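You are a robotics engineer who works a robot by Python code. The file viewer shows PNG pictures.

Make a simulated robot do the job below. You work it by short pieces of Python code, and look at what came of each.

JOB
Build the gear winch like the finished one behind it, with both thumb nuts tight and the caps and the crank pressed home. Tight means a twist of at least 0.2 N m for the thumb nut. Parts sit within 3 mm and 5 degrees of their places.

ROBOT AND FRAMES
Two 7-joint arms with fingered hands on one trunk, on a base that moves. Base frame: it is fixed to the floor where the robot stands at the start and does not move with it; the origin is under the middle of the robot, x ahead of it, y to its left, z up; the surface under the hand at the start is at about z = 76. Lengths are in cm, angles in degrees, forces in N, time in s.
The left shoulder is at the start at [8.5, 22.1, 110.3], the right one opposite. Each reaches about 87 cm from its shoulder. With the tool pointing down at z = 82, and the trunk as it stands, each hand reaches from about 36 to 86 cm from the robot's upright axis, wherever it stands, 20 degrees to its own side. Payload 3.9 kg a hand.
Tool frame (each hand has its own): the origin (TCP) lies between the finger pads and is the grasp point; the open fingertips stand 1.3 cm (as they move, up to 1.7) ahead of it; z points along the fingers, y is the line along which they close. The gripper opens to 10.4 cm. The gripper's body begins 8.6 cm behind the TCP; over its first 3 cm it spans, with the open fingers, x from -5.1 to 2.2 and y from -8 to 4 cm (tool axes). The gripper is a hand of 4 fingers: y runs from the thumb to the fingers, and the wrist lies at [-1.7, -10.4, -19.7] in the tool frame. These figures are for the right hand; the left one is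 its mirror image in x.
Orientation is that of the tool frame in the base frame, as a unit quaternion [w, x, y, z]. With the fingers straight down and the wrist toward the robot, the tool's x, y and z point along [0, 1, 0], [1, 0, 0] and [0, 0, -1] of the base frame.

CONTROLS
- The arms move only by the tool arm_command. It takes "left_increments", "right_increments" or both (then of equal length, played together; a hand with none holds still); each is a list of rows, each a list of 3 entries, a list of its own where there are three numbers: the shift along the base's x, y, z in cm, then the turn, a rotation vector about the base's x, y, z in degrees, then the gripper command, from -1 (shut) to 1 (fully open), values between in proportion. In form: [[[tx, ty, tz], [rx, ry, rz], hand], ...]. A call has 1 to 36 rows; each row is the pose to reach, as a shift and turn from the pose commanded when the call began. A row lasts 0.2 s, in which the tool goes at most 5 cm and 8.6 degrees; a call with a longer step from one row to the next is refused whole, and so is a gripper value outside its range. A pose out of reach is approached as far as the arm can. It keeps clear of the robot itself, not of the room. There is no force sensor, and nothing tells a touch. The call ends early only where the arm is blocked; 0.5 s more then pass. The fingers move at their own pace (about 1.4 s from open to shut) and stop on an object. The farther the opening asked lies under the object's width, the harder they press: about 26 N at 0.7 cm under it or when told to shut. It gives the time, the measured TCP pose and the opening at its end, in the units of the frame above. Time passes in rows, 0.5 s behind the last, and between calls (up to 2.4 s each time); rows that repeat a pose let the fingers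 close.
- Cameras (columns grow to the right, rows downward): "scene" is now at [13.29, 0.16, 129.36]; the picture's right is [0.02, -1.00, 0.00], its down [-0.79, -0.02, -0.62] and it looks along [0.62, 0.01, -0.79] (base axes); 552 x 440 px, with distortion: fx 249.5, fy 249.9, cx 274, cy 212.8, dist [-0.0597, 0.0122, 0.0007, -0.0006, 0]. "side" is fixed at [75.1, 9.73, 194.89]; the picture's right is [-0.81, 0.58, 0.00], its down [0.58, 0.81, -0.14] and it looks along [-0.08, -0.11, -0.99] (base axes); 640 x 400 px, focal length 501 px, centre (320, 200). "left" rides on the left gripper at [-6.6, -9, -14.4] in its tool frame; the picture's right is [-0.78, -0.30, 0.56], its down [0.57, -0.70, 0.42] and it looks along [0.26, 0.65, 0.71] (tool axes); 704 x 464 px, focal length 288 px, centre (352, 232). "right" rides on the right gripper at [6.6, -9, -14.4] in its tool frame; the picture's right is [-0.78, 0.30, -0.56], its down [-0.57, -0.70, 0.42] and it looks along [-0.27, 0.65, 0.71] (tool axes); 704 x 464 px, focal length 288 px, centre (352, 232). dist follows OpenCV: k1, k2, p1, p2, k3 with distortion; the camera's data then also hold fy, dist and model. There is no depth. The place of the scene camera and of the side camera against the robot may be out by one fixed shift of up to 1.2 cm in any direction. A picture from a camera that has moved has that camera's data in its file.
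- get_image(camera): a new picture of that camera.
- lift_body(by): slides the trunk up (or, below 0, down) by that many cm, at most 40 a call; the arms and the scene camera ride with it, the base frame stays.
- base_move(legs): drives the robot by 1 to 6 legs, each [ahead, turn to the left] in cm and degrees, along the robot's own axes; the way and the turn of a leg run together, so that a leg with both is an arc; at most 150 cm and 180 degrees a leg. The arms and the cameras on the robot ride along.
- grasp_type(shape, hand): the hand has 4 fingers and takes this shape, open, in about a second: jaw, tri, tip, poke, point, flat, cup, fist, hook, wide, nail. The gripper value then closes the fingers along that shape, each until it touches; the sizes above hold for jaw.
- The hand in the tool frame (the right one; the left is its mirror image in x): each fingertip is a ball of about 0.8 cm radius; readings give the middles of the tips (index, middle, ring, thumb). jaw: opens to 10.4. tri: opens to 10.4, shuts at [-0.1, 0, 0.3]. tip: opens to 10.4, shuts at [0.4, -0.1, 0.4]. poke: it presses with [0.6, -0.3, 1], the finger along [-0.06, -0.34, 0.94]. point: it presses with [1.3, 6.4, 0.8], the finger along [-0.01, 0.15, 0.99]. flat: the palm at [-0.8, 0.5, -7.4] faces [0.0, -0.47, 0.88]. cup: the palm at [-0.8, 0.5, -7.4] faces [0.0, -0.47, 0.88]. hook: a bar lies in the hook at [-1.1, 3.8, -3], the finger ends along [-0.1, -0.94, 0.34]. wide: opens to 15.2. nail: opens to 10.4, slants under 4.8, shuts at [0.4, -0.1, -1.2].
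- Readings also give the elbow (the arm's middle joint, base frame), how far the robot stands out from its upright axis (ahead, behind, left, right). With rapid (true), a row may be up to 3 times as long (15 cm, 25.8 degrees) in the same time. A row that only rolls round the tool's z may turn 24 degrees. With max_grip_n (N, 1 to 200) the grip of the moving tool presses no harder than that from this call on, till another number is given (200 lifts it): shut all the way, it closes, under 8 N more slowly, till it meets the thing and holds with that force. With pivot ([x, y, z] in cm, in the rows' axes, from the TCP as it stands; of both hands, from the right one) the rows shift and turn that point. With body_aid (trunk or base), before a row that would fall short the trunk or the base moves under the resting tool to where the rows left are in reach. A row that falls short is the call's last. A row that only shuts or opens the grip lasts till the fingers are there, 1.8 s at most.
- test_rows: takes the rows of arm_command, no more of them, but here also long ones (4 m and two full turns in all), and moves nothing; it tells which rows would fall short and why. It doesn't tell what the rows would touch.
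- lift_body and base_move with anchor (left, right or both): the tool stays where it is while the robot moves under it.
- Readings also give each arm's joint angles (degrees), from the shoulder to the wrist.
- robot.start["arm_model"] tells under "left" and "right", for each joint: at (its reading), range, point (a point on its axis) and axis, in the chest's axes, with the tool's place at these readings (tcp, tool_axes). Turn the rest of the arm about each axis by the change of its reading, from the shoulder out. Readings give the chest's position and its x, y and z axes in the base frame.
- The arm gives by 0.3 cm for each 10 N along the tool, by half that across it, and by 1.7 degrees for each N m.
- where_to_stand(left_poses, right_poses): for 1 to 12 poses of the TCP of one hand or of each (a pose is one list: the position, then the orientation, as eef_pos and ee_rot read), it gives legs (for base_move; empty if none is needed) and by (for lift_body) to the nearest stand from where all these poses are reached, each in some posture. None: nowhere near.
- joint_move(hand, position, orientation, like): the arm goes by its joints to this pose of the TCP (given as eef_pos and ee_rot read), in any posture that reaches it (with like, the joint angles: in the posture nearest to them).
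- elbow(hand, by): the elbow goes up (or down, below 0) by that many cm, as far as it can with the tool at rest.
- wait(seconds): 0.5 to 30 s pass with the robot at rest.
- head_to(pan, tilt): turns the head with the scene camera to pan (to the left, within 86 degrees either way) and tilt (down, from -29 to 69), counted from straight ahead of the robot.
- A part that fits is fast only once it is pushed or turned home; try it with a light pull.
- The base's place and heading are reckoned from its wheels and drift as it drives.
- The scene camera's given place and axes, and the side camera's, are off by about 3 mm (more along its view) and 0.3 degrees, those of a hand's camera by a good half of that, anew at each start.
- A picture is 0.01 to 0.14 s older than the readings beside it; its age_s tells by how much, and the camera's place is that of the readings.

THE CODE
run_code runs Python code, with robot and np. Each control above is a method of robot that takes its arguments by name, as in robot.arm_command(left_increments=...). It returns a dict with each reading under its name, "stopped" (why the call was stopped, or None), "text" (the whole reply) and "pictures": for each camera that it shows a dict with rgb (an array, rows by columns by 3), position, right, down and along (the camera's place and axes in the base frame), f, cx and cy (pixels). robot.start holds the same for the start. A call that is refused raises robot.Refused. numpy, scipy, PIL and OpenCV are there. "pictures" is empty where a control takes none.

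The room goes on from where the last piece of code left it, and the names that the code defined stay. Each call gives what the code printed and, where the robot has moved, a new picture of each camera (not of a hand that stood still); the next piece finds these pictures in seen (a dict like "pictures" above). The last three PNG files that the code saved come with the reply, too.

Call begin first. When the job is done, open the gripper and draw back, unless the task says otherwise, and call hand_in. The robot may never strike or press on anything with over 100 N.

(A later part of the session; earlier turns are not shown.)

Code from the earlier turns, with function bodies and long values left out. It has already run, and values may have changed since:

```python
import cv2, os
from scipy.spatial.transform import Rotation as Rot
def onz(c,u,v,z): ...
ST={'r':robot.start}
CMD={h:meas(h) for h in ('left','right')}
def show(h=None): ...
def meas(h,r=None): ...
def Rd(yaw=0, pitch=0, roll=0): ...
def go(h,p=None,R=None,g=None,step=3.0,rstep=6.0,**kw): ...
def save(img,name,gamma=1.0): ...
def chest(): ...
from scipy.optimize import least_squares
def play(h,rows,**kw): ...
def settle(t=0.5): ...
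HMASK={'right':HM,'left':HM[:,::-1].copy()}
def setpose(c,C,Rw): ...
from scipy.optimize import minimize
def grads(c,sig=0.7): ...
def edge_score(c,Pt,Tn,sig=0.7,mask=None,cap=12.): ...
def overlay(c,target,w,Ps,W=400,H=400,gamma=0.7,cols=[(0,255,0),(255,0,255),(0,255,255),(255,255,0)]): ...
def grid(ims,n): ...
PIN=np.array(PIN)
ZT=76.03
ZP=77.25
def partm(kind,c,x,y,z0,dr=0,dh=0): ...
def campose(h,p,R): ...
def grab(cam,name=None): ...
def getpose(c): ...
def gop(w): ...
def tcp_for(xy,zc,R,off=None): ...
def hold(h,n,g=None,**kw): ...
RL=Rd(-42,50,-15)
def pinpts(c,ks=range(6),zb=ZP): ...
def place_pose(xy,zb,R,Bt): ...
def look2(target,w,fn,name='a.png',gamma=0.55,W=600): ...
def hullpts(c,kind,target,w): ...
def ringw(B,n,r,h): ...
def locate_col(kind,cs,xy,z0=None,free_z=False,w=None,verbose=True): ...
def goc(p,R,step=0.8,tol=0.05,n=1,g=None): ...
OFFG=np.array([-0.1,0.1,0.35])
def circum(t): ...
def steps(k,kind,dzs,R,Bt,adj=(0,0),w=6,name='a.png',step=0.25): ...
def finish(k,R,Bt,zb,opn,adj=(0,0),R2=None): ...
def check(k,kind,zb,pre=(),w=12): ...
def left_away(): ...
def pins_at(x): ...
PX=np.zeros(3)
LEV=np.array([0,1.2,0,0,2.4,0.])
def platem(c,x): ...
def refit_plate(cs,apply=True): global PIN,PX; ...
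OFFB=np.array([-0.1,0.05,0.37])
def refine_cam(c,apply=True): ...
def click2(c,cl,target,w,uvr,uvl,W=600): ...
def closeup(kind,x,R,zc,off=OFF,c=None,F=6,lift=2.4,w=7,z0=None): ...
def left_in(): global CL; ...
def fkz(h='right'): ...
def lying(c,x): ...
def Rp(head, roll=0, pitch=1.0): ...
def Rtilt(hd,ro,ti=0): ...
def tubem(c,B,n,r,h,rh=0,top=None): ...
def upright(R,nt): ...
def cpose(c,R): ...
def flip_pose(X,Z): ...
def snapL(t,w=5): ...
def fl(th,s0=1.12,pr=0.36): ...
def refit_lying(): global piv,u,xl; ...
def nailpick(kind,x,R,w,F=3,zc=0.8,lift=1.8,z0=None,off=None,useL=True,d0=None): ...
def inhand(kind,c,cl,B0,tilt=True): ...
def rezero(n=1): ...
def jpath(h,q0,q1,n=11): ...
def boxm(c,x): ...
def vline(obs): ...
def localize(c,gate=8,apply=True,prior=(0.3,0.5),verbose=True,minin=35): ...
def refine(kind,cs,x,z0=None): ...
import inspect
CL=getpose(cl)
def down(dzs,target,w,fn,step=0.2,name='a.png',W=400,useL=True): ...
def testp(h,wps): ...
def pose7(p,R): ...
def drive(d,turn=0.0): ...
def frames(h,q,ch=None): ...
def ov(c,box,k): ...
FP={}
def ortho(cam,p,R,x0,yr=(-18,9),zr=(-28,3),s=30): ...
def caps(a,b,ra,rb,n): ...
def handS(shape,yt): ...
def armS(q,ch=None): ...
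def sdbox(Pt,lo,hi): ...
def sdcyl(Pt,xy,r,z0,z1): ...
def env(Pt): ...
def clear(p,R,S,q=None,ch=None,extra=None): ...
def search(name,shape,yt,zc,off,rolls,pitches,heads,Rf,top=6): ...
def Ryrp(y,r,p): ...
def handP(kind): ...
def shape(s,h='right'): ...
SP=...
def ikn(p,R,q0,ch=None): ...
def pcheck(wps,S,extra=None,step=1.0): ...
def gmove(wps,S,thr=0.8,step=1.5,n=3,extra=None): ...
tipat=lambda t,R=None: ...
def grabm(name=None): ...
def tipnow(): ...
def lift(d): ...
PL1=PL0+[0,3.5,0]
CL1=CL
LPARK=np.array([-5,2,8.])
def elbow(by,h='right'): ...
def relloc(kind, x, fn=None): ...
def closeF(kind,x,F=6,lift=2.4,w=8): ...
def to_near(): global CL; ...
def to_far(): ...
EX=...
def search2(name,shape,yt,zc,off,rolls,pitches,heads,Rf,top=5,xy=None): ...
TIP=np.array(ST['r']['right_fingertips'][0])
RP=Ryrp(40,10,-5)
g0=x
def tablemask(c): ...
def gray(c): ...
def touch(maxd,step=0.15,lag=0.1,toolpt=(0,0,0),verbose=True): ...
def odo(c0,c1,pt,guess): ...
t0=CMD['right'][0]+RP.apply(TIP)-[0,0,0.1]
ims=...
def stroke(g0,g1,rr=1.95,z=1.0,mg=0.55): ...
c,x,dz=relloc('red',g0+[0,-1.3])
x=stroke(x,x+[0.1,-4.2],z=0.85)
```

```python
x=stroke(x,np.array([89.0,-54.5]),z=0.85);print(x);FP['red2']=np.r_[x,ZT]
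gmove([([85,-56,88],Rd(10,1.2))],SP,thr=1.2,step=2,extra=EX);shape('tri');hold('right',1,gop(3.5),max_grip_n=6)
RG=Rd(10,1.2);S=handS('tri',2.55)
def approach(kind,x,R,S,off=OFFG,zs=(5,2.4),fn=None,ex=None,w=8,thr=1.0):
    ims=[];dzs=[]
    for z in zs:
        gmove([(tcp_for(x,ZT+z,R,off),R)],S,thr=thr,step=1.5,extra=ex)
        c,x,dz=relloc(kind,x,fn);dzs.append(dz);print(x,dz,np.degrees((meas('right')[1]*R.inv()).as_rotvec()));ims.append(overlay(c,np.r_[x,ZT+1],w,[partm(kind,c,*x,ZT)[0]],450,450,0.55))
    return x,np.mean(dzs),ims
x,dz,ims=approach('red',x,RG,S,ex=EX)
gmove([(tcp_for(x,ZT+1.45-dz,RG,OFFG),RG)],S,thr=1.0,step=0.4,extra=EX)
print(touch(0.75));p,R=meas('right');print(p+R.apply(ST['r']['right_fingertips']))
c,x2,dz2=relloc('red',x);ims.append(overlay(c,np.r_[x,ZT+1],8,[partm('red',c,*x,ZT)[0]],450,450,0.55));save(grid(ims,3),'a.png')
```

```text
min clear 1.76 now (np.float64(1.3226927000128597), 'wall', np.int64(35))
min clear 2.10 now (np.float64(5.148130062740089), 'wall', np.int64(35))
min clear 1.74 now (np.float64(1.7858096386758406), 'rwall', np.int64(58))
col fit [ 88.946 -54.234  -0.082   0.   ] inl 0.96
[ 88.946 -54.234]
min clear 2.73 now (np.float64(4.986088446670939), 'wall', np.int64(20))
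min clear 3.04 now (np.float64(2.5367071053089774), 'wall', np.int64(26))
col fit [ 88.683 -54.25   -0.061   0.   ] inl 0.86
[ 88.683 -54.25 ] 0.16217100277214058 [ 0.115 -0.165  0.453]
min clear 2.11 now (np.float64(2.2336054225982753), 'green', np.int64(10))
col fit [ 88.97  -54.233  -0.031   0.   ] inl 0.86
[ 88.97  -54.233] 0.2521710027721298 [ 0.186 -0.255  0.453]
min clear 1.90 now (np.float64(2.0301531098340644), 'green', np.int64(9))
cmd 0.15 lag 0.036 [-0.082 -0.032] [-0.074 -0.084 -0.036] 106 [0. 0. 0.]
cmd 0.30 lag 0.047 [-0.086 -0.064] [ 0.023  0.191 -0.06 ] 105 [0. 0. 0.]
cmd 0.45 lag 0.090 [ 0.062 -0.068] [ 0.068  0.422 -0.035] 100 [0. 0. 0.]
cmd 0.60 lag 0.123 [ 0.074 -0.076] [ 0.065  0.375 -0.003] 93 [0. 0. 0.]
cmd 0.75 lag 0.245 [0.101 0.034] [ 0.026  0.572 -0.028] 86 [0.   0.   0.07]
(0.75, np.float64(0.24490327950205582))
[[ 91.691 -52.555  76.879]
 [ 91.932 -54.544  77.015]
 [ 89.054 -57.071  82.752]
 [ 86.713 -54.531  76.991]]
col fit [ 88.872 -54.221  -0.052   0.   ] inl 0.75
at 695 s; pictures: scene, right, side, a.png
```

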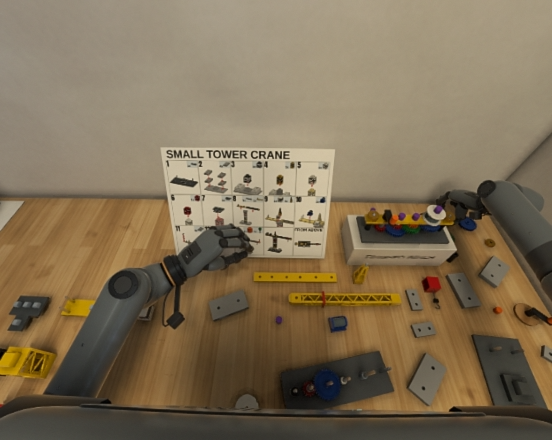

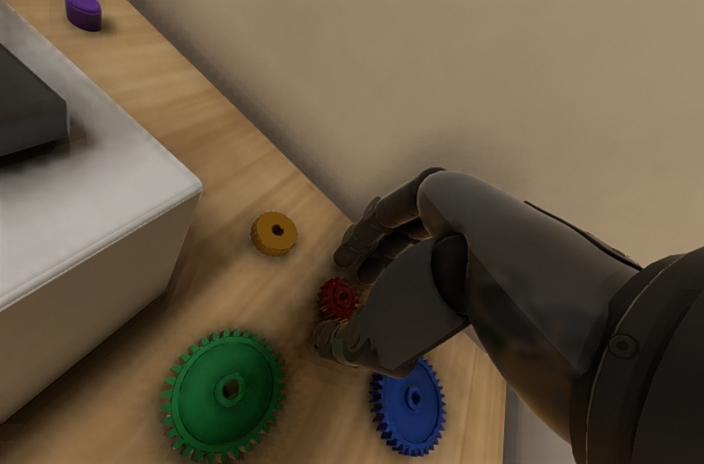

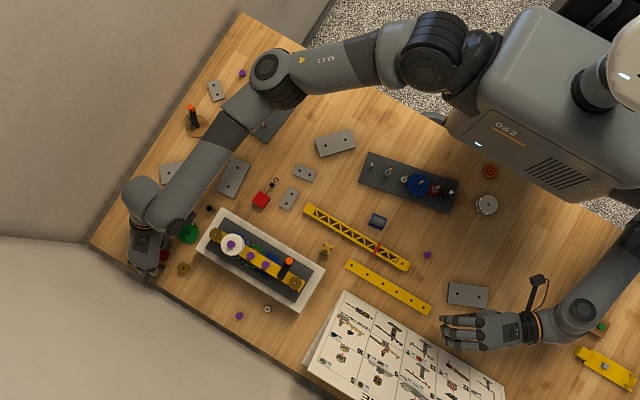

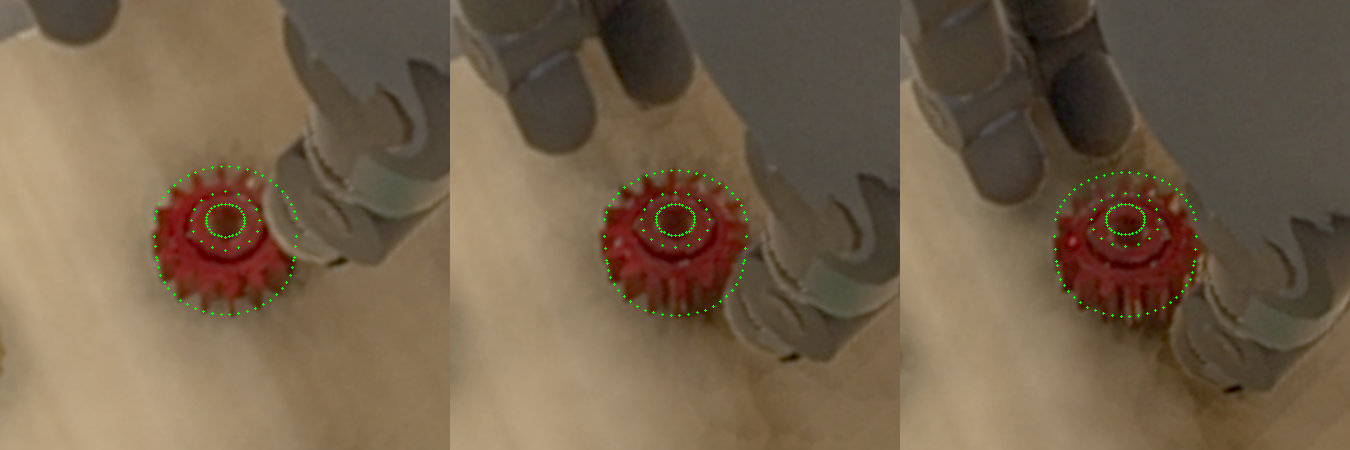

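```python
go('right',CMD['right'][0]+[0,0,0.06])
closeF('red',x2,lift=1.2)
def tipsn(): t=ST['r']['right_fingertips'];cc=circum(t);print(ST['r']['right_opening'],np.array(t)[[0,1,3]].tolist(),cc[0],'r %.3f'%cc[1])
for i in range(3):
    settle(3);hold('right',1);tipsn()
c=grab('right');save(overlay(c,np.r_[x2,ZT+2.1],6,[partm('red',c,*x2,ZT+1.05)[0]],500,500,0.5),'b.png')
```

```text
1.33 [[0.78, 1.29, 0.44], [-1.16, 1.29, 0.36], [-3.03, -0.57, -6.3], [-0.15, -1.88, 0.32]] (array([-0.19 , -0.147]), np.float64(1.733616098747465))
1.32 [[0.83, 1.43, 0.51], [-1.16, 1.29, 0.36], [-3.01, -0.33, -6.47], [-0.15, -1.88, 0.32]] (array([-0.062, -0.106]), np.float64(1.7761686888308843))
1.32 [[0.83, 1.43, 0.51], [-1.16, 1.29, 0.36], [-0.15, -1.88, 0.32]] [-0.062 -0.106] r 1.776
1.25 [[0.77, 1.25, 0.4], [-1.16, 1.29, 0.36], [-0.15, -1.88, 0.32]] [-0.225 -0.158] r 1.724
1.25 [[0.77, 1.25, 0.4], [-1.16, 1.29, 0.36], [-0.15, -1.88, 0.32]] [-0.225 -0.158] r 1.724
at 709 s; pictures: scene, right, side, a.png, b.png
```

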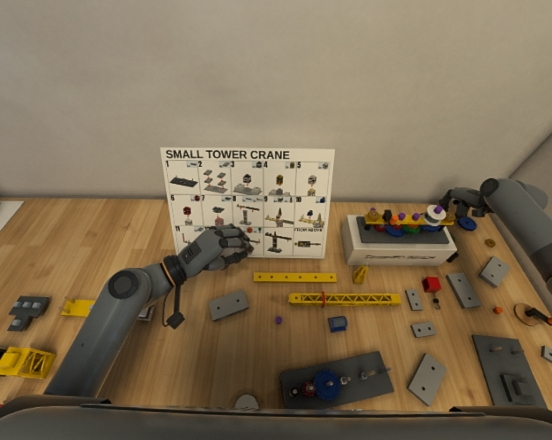

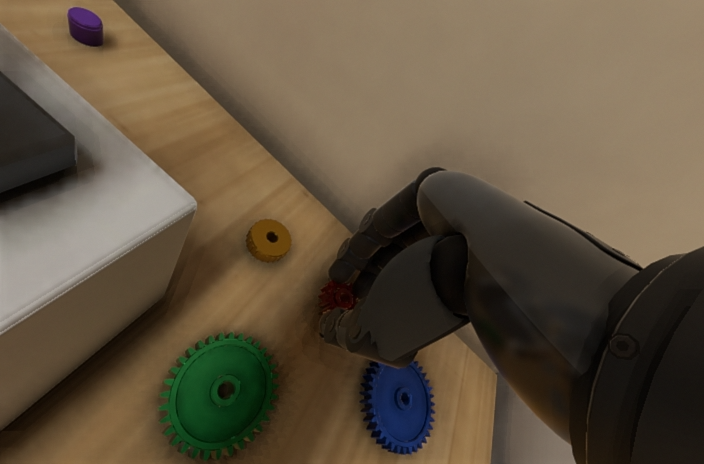

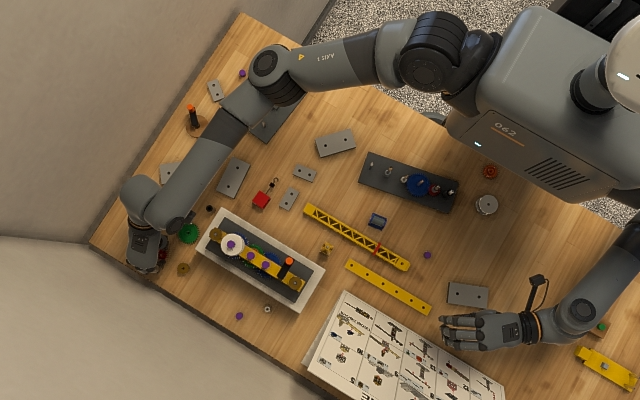

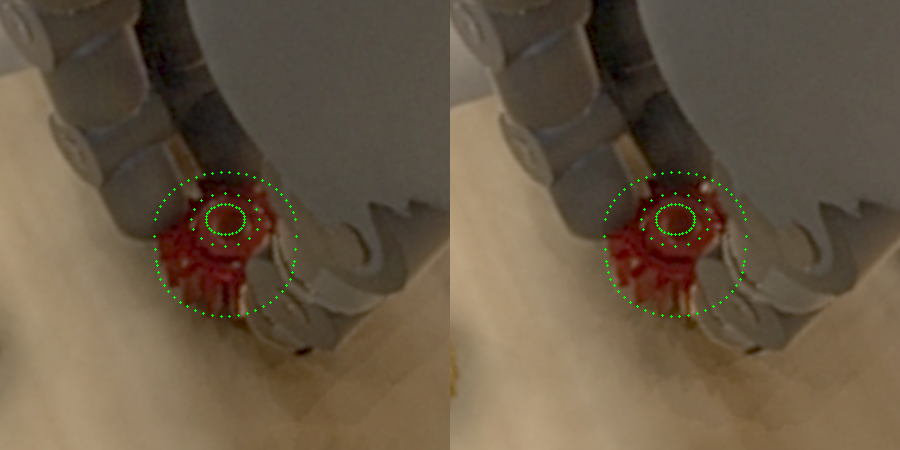

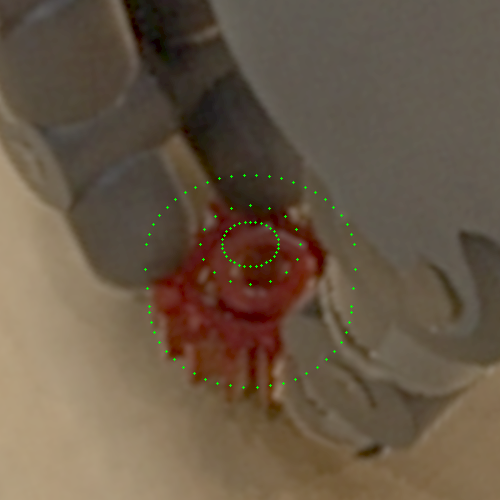

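```python
def inview(c,w=5,W=300,g=0.5,pt=(-0.1,0,0.8)):
    p,R=c['cmd'];t=p+R.apply(pt);return overlay(c,t,w,[[t]],W,W,g)
ims=[inview(c)]
for i in range(5):
    p=CMD['right'][0].copy();play('right',[(p+[0,0,0.8],RG,-1),(p,RG,-1)]*2);settle(3);tipsn();ims.append(inview(grab('right')))
save(grid(ims,3),'a.png')
```

```text
1.32 [[0.82, 1.35, 0.36], [-1.16, 1.29, 0.36], [-0.15, -1.88, 0.32]] [-0.126 -0.127] r 1.754
1.32 [[0.82, 1.35, 0.36], [-1.16, 1.29, 0.36], [-0.15, -1.88, 0.32]] [-0.126 -0.127] r 1.754
1.32 [[0.82, 1.35, 0.36], [-1.16, 1.29, 0.36], [-0.15, -1.88, 0.32]] [-0.126 -0.127] r 1.754
1.51 [[0.78, 1.29, 0.34], [-1.15, 1.19, 0.22], [-0.15, -1.88, 0.32]] [-0.112 -0.17 ] r 1.711
1.41 [[0.78, 1.29, 0.34], [-1.15, 1.19, 0.22], [-0.15, -1.88, 0.32]] [-0.112 -0.17 ] r 1.711
at 731 s; pictures: scene, side, a.png
```

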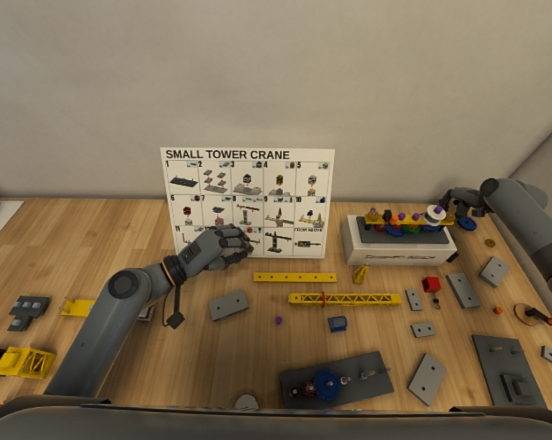

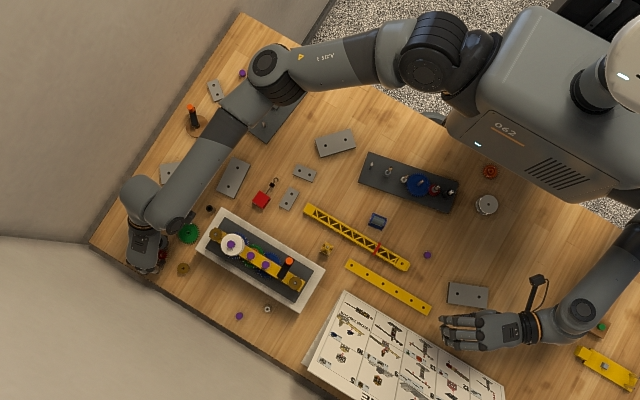

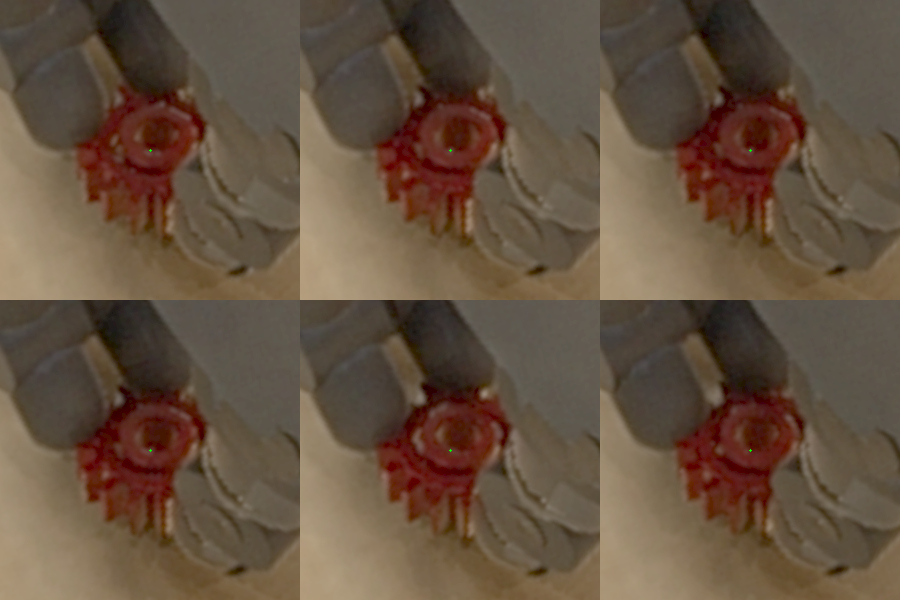

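```python
def held(rmin):
    r=circum(ST['r']['right_fingertips'])[1];print('r %.2f'%r,end=' ')
    if r<rmin: raise RuntimeError('lost')
def to_near(rmin=None):
    global CL
    drive(-27)
    if rmin: held(rmin)
    lift(6)
    if rmin: held(rmin)
    go('left',PL1,RL,step=2.5);settle()
    cl=grab('left');setpose(cl,*CL1);o=localize(cl,gate=14,prior=(0.6,0.6));localize(cl,gate=5,prior=(0.1,0.2))
    refine_cam2(cl);CL=getpose(cl);CMD['left']=(PL1+CL[0]-CL1[0],RL);print(CL[0]-CL1[0]);return cl
def refine_cam2(c):
    C0,Rw0=getpose(c);grads(c,1.2);grads(c,0.7);t=dict(c)
    def ps(x): return C0+[x[0],x[1],x[2]],Rot.from_rotvec(np.radians([0,0,x[3]]))*Rw0
    def f(x,sg):
        setpose(t,*ps(x));return -edge_score(t,*platem(t,PX),sig=sg,mask=HMASK.get('left'))+((x/[0.15,0.15,0.1,0.2])**2).sum()
    x=np.zeros(4)
    for sg in(1.2,0.7): x=minimize(f,x,args=(sg,),method='Nelder-Mead',options=dict(initial_simplex=np.vstack([x,x+np.eye(4)*0.08]),xatol=2e-3,fatol=1e-3)).x
    setpose(c,*ps(x));print('refine',x)
Sh=handS('tri',1.8);p=CMD['right'][0]
gmove([([p[0]-1,p[1],83],RG)],Sh,thr=1.0,step=1,n=12);held(1.5)
gmove([([82,-54.5,88.5],RG)],Sh,thr=1.0,step=1.2,n=12);held(1.5)
cl=to_near(1.5);rezero();show('right')
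save(overlay(cl,PIN[2]-[0,0,2],20,[pinpts(cl)],900,600,0.55),'a.png')
```

```text
min clear 3.00 now (np.float64(3.982647128650285), 'wall', np.int64(26))
r 1.74 min clear 5.22 now (np.float64(6.163349854962732), 'box', np.int64(21))
r 1.74 drive None [0.31, 0.29, 23.5] [  0.558  -0.048 119.44 ] []
left pos [42.144  7.263 89.74 ] dev [-0.287  0.359 -0.116] drot [ 0.062 -0.663 -0.033] open 0.56 elbow [-17.0, 29.84, 95.41] j [-26.3, 26.6, -9.1, 134.1, 93.0, -38.2, -59.0]
right pos [ 55.344 -53.748  88.67 ] dev [0.218 0.441 0.17 ] drot [ 0.199 -0.146  0.394] open 1.32 elbow [29.95, -41.8, 111.72] j [1.2, 75.5, -5.6, 91.4, 81.8, -48.0, -10.2]
r 1.74 lift None [  0.53   -0.036 125.32 ]
r 1.74 loc left inl 19 / 43 tcp dev [-0.761 -0.063  0.251] rot [-0.073 -0.387 -0.182]
loc left inl 19 / 33 tcp dev [-0.762 -0.061  0.246] rot [-0.002 -0.013 -0.002]
refine [-0.04   0.056 -0.066  0.032]
[-0.577  0.076 -0.052]
loc skipped 0
right pos [ 55.248 -53.892  94.66 ] dev [0. 0. 0.] drot [0. 0. 0.] open 1.35 elbow [30.09, -41.97, 117.8] j [1.2, 75.5, -5.7, 91.4, 81.8, -48.0, -10.2]
at 740 s; pictures: scene, right, left, side, a.png
```

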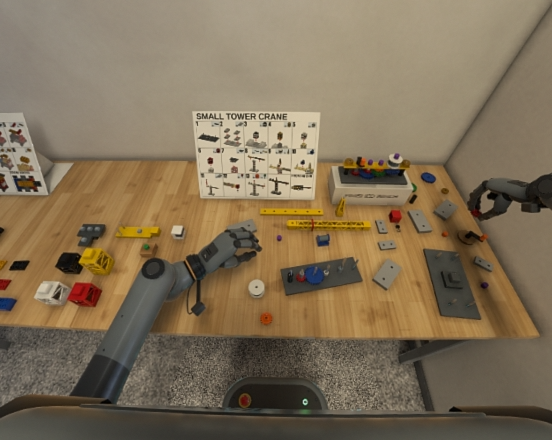

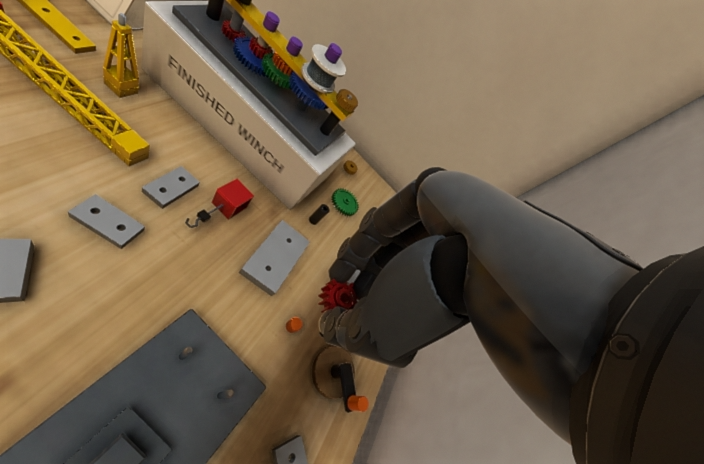

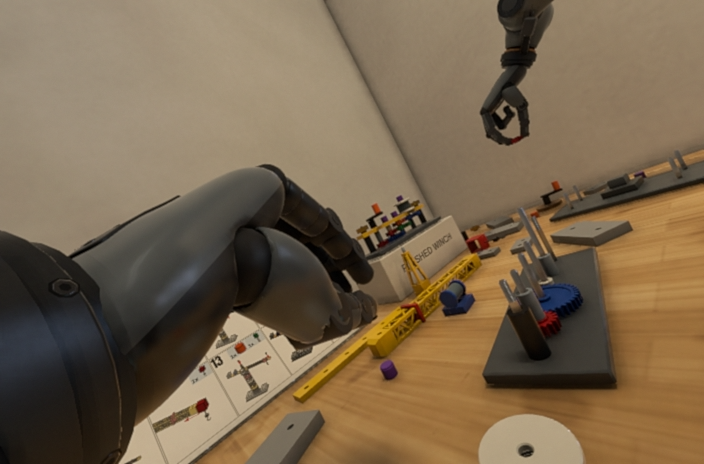

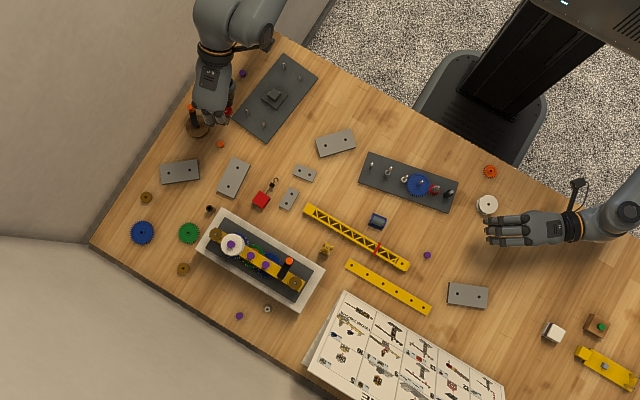

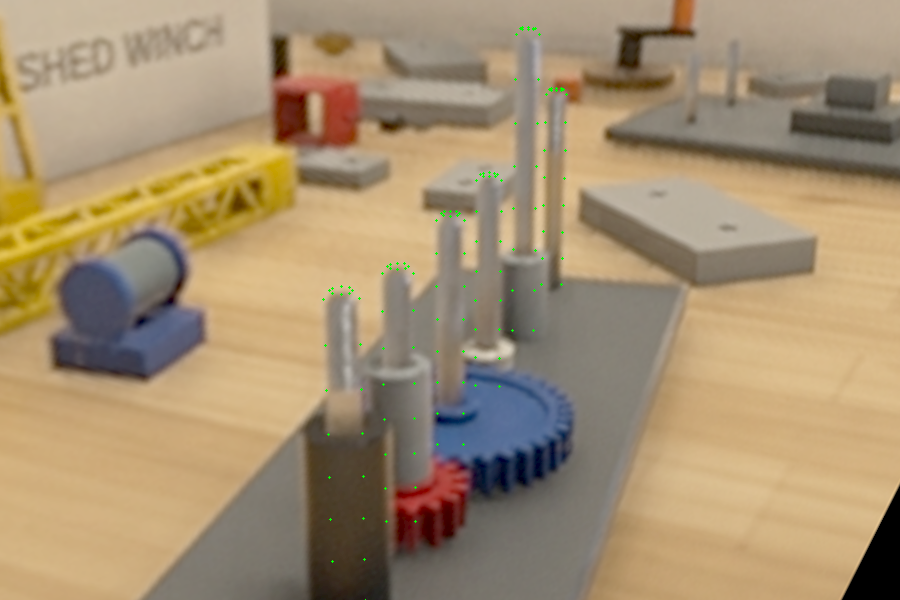

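```python
RG=Rd(28,1.2);Bt=np.array([-0.15,0.0,1.42]);x=PIN[2]
go('right',[48,-28,91],Rd(22,1.2),step=1.5);held(1.5);go('right',[45.5,-14,89.5],RG,step=1.5);held(1.5);rezero();show('right')
go('right',place_pose(x,x[2]+2.5,RG,Bt),RG,step=1);c=goc(place_pose(x,x[2]+0.7,RG,Bt),RG,step=0.6);held(1.5)
tg=x+[0,0,1.2]
c,cl=look2(tg,6,lambda cc:[partm('red',cc,*x[:2],x[2]+0.7)[0],pinpts(cc)],W=700,gamma=0.5)
```

```text
r 1.74 r 1.74 loc right inl 218 / 273 tcp dev [-0.257 -0.339 -0.066] rot [-0.151 -0.017 -0.323]
right pos [ 45.538 -13.863  89.55 ] dev [0.257 0.339 0.066] drot [0.151 0.017 0.323] open 1.32 elbow [27.38, -35.8, 106.3] j [2.6, 51.2, -37.5, 132.5, 21.8, -62.0, 30.8]
loc right inl 203 / 250 tcp dev [ 0.07  -0.019  0.067] rot [ 0.046 -0.143  0.268]
loc right inl 212 / 270 tcp dev [ 0.049 -0.058  0.133] rot [ 0.05 -0.12  0.25]
r 1.74 loc right inl 204 / 248 tcp dev [ 0.038 -0.047  0.126] rot [ 0.041 -0.136  0.23 ]
at 750 s; pictures: scene, right, side, a.png
```

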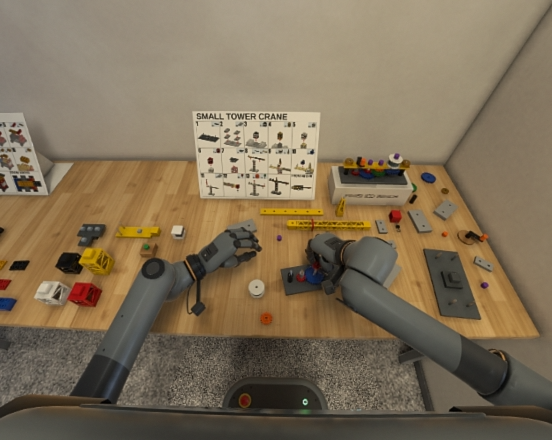

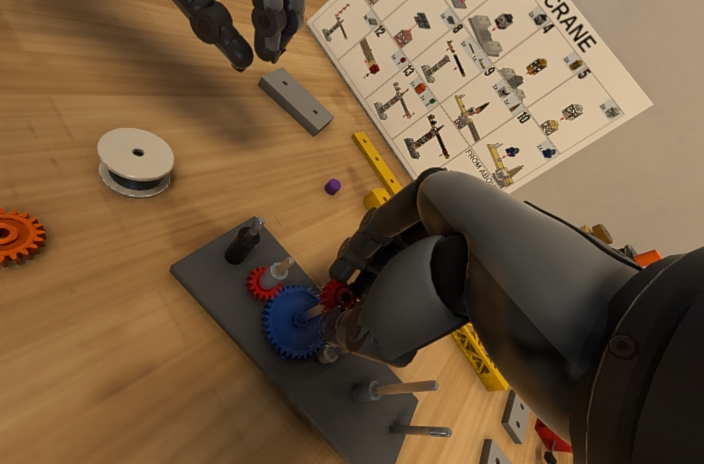

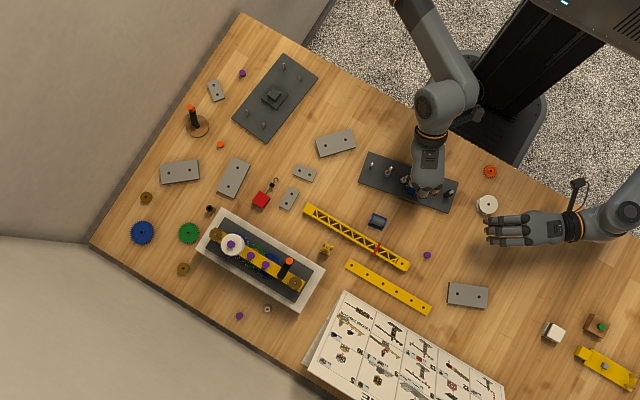

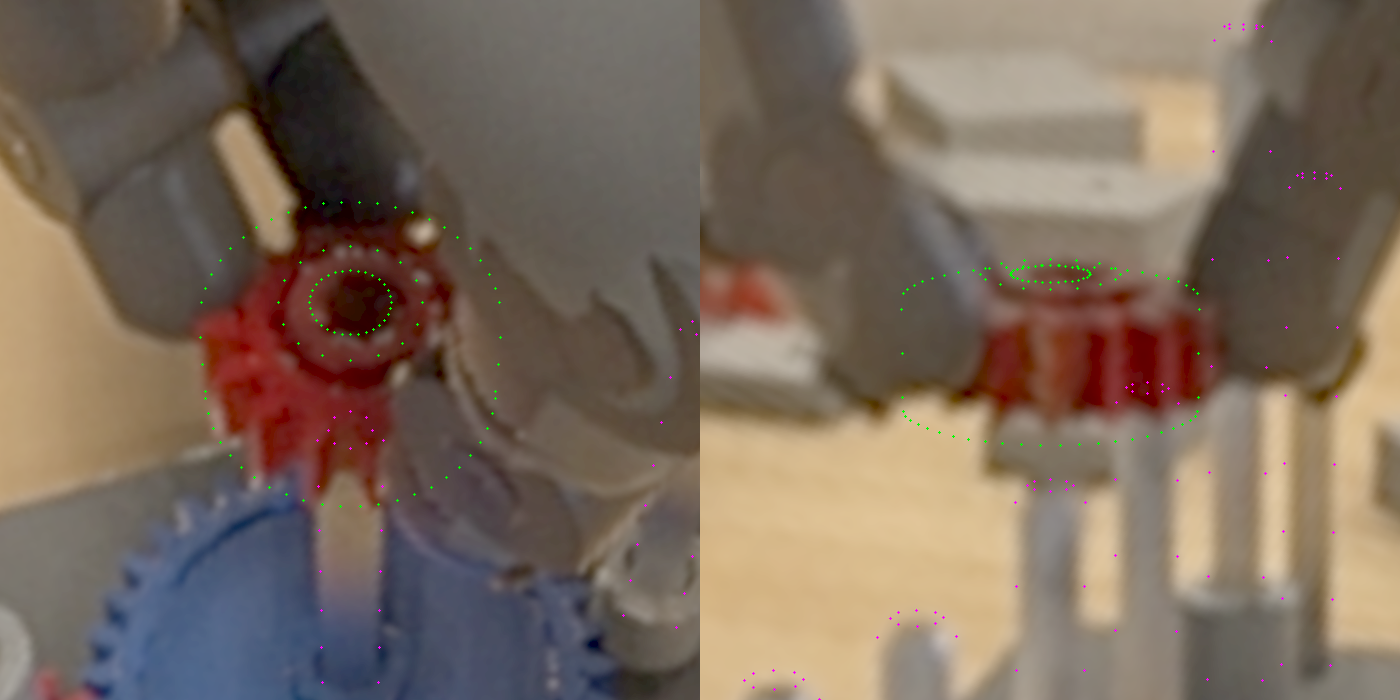

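```python
go('right',CMD['right'][0]+[0.08,0.07,-0.3],step=0.3)
down([0.15,0.5,0.9],x+[0,0,0.5],6,lambda cc,dz:[partm('red',cc,*x[:2],x[2]+0.4-dz)[0],pinpts(cc)])
```

```text
0.15 1.32 [[0.83, 1.34, 0.33], [-1.13, 1.35, 0.43], [-3.0, -0.4, -6.46], [0.01, -1.82, 0.33]] [0.26  0.261 0.031]
loc right inl 208 / 262 tcp dev [ 0.035 -0.031  0.059] rot [ 0.072 -0.163  0.253]
0.5 1.32 [[0.83, 1.34, 0.33], [-1.13, 1.35, 0.43], [-3.0, -0.4, -6.46], [0.01, -1.82, 0.33]] [0.269 0.333 0.071]
loc right inl 209 / 252 tcp dev [ 0.057 -0.032  0.164] rot [ 0.065 -0.157  0.263]
0.9 1.31 [[0.83, 1.34, 0.33], [-1.13, 1.35, 0.43], [-3.0, -0.4, -6.46], [0.01, -1.82, 0.33]] [ 0.453  0.253 -0.019]
loc right inl 204 / 245 tcp dev [ 0.067 -0.098  0.052] rot [ 0.069 -0.162  0.235]
at 752 s; pictures: scene, right, side, a.png
```

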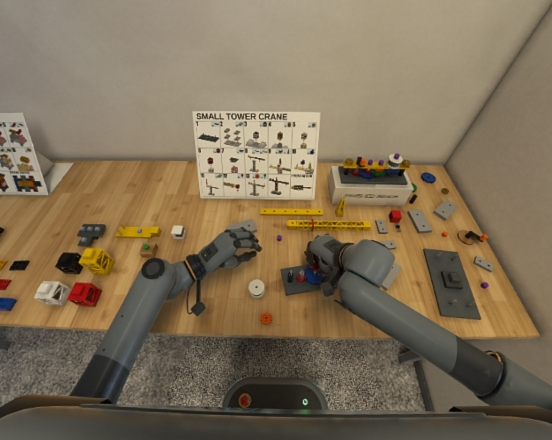

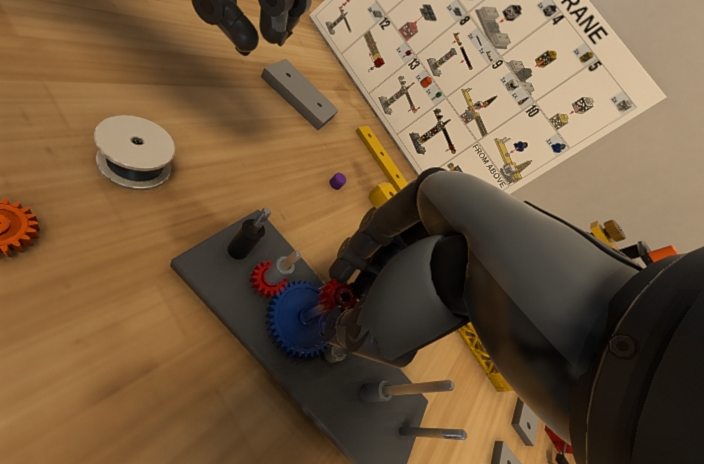

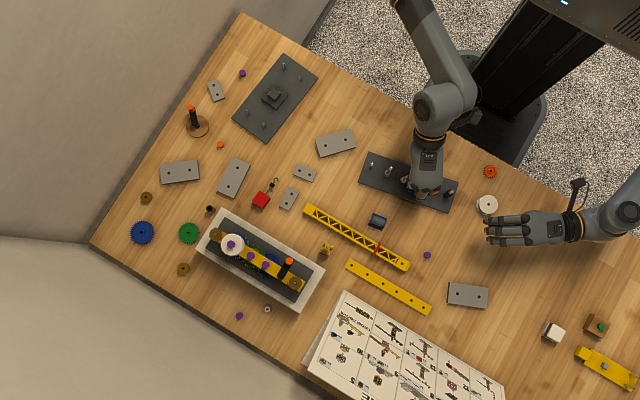

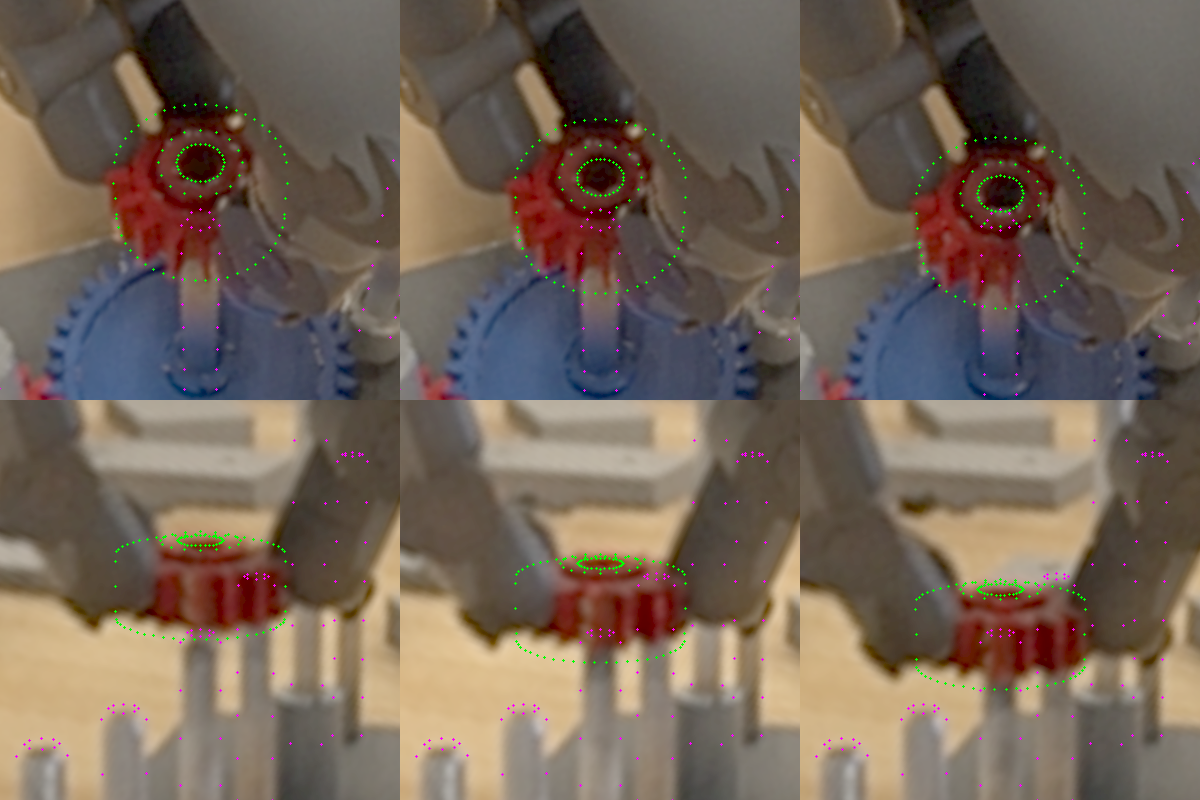

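```python
def release(k,kind,zb,dz,opn,up=88.5):
    go('right',CMD['right'][0]-[0,0,dz],step=0.5)
    c=grab('right');localize(c);cl=grab('left');setpose(cl,*CL)
    hold('right',1,gop(opn));hold('right',2)
    go('right',np.r_[CMD['right'][0][:2],up],step=1.2)
    return check(k,kind,zb,pre=(c,cl))
release(2,'red',ZP+1.2,2.8,2.8);LEV[2]=2.4
```

```text
loc right inl 216 / 275 tcp dev [ 0.054 -0.063  0.081] rot [ 0.087 -0.197  0.258]
loc right inl 208 / 257 tcp dev [ 0.017 -0.048 -0.012] rot [ 0.309 -0.037  0.125]
at 759 s; pictures: scene, right, side, a.png
```

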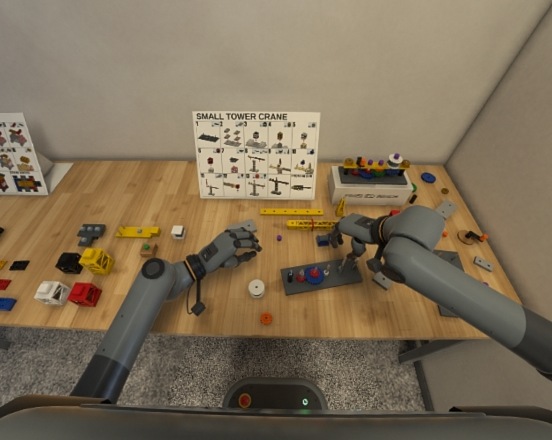

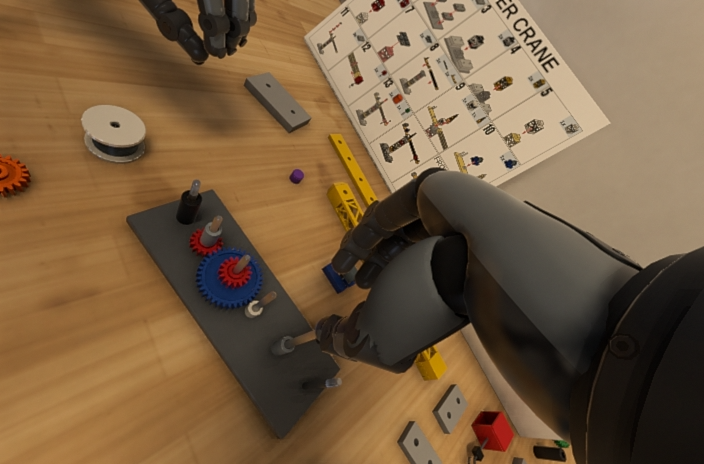

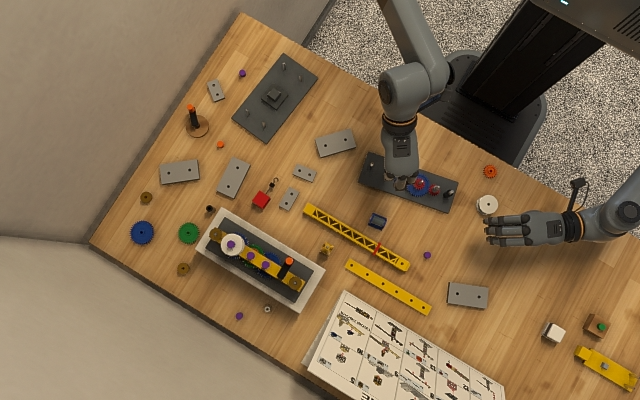

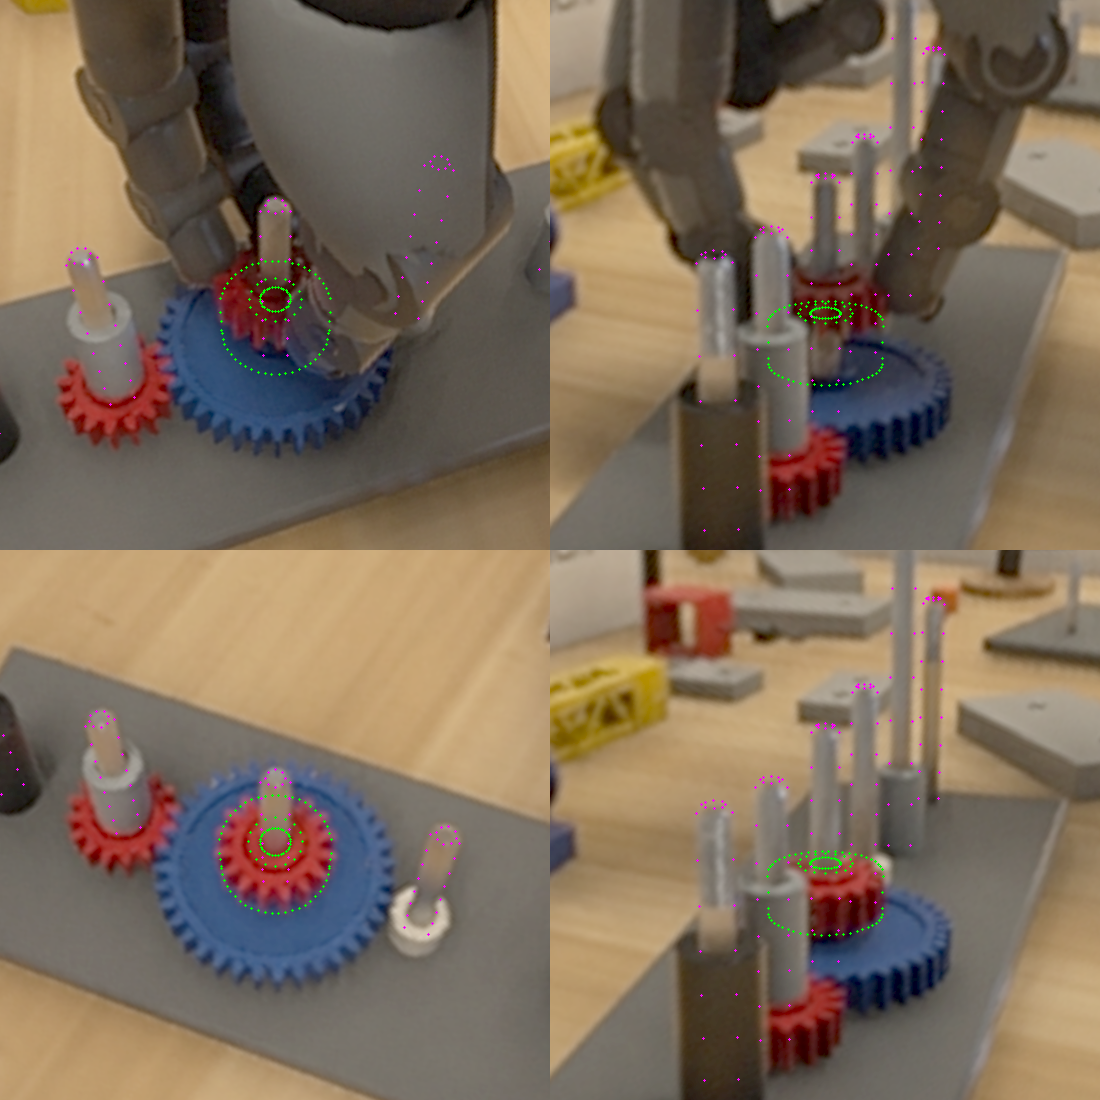

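```python
def to_far(S):
    p,R=CMD['right'];q=ST['r']['right_joint angles'];cp,cR=chest()
    m=min(clear(p+d,R,S,q,(cp+d,cR)) for d in [np.array([a,0,-6.]) for a in np.linspace(0,27.6,15)]);print('drive clear',m)
    if m[0]<2: raise RuntimeError('drive')
    go('left',PL1+LPARK);lift(-6);drive(27)
def anchor(kind,name,fn=None):
    c=grab('right');pm,Rm=meas('right');setpose(c,*campose('right',np.r_[CMD['right'][0][:2],pm[2]],Rm))
    y=(fn or locate_col)(kind,[c],FP[name][:2])[:2];d=y-FP[name][:2];print('frame shift',d)
    if np.linalg.norm(d)>1.5: raise RuntimeError('anchor')
    CMD['right']=(CMD['right'][0]-np.r_[d,0],CMD['right'][1]);return FP[name][:2].copy()
S=handS('tri',3.9);RG=Rd(0,0.8)
go('right',[48,-30,93],Rd(20,1));go('right',[55,-53,96],RG,g=gop(6.2));show('right')
to_far(S)
ex={k:v for k,v in EX.items() if k!='green'}
gmove([([81.5,-53,85],RG)],S,thr=1.5,extra=ex);x=anchor('green','green')
x,dz,ims=approach('green',x,RG,S,off=OFFB,ex=ex,w=11)
gmove([(tcp_for(x,ZT+1.35-dz,RG,OFFB),RG)],S,thr=1.0,step=0.4,extra=ex)
print(touch(0.75));p,R=meas('right');print(p+R.apply(ST['r']['right_fingertips']))
c,x2,dz2=relloc('green',x);ims.append(overlay(c,np.r_[x,ZT+1],11,[partm('green',c,*x,ZT)[0]],450,450,0.55));save(grid(ims,3),'a.png')
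```

```text
right pos [ 55.317 -52.764  95.92 ] dev [ 0.317  0.236 -0.08 ] drot [ 0.21  -0.155  0.542] open 6.38 elbow [28.91, -42.35, 117.81] j [-1.9, 75.4, -3.9, 97.7, 69.3, -48.8, 9.4]
drive clear (np.float64(6.095598744221425), 'box', np.int64(21))
lift None [  0.289   0.037 119.23 ]
drive None [24.5, 11.15, 23.7] [ 27.167  -0.284 119.54 ] []
left pos [68.824  7.662 89.88 ] dev [0.095 0.363 0.024] drot [-0.068 -0.556 -0.09 ] open 0.56 elbow [7.46, 40.86, 95.24] j [-26.1, 27.2, -8.1, 133.9, 94.3, -38.6, -59.2]
right pos [ 82.129 -52.838  89.79 ] dev [ 0.326  0.447 -0.21 ] drot [ 0.173 -0.108  0.508] open 6.38 elbow [53.66, -31.58, 112.27] j [-1.7, 76.0, -4.6, 97.7, 69.6, -48.4, 9.7]
min clear 4.80 now (np.float64(4.38689717760848), 'box', np.int64(21))
col fit [ 81.9   -51.787  -0.108   0.   ] inl 0.64
frame shift [0.442 0.28 ]
min clear 2.28 now (np.float64(2.64583232556599), 'post2', np.int64(10))
col fit [ 81.487 -52.043  -0.109   0.   ] inl 0.79
[ 81.487 -52.043] 0.08073417513351444 [ 0.305 -0.093  0.639]
min clear 1.48 now (np.float64(1.4005885798234465), 'nut2', np.int64(19))
col fit [ 81.423 -51.925  -0.209   0.   ] inl 0.71
[ 81.423 -51.925] 0.020734175133497956 [ 0.304 -0.093  0.797]
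min clear 1.30 now (np.float64(0.7336162551819482), 'nut2', np.int64(19))
cmd 0.15 lag 0.117 [-0.022 -0.004] [ 0.45  -0.605  0.   ] 39 [0. 0. 0.]
cmd 0.30 lag -0.035 [-0.017  0.132] [-0.196 -0.019  0.044] 34 [0. 0. 0.]
cmd 0.45 lag 0.117 [-0.061  0.142] [-0.131  0.039  0.046] 35 [0. 0. 0.]
(0.44999999999999996, np.float64(0.11669457248141718))
[[ 85.648 -50.264  77.125]
 [ 85.646 -52.334  77.114]
 [ 81.144 -54.377  82.834]
 [ 77.842 -51.382  77.098]]
col fit [ 81.565 -52.049  -0.16    0.   ] inl 0.64
at 774 s; pictures: scene, right, left, side, a.png
```

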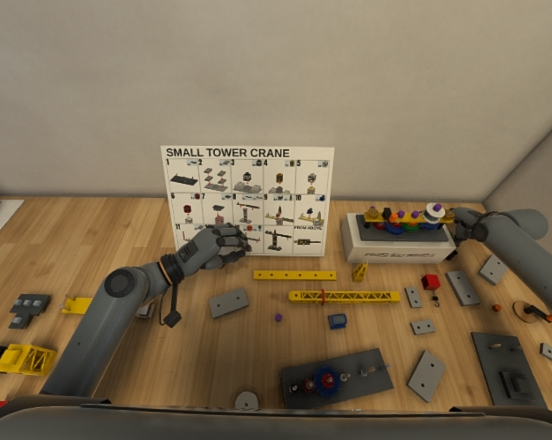

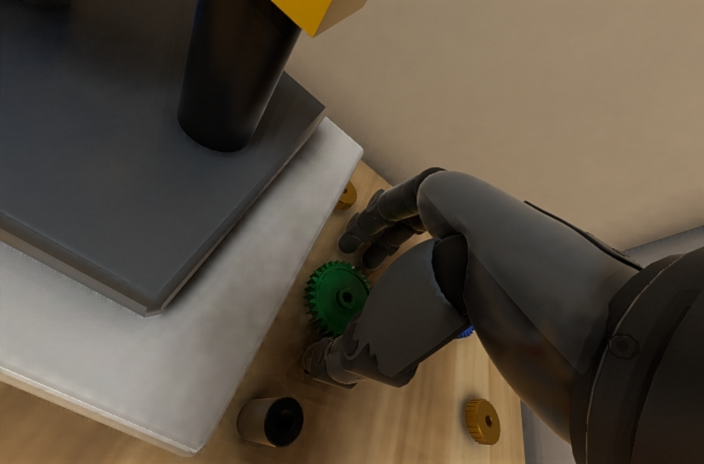

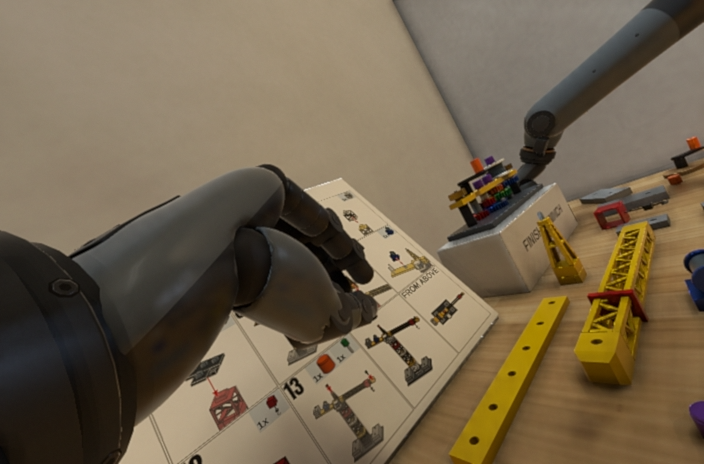

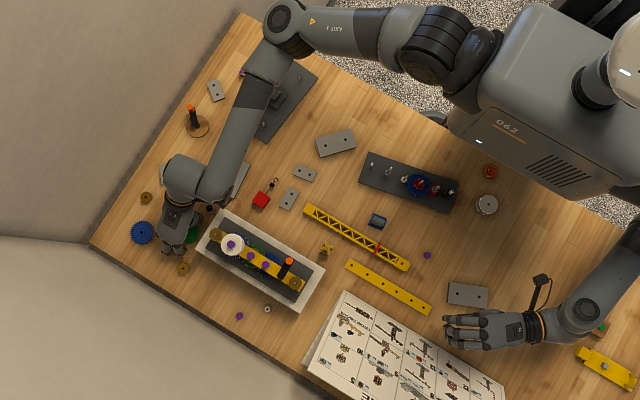

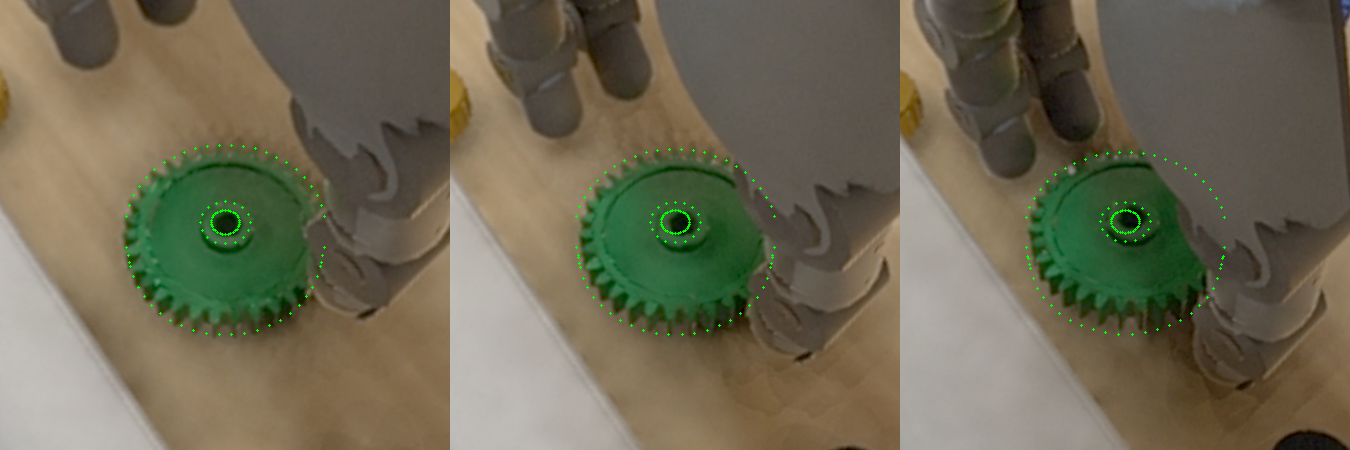

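```python
src=inspect.getsource(odo).replace('x[3:]*2]','x[3:]*25]');exec(src)
print(touch(0.45,step=0.12,lag=0.11));p,R=meas('right');print(p+R.apply(ST['r']['right_fingertips']))
c,x2,dz2=relloc('green',x)
```

```text
cmd 0.12 lag 0.059 [-0.052 -0.006] [ 0.001 -0.    -0.001] 42 [ 0.    0.   -0.11]
cmd 0.24 lag 0.179 [-0.05   0.004] [ 0.001 -0.    -0.004] 37 [ 0.    0.   -0.11]
(0.24, np.float64(0.17860265216441112))
[[ 85.565 -50.171  76.785]
 [ 85.558 -52.241  76.774]
 [ 81.05  -54.272  82.493]
 [ 77.725 -51.319  76.867]]
col fit [ 81.461 -51.933  -0.198   0.   ] inl 0.64
at 775 s; pictures: scene, right, side
```

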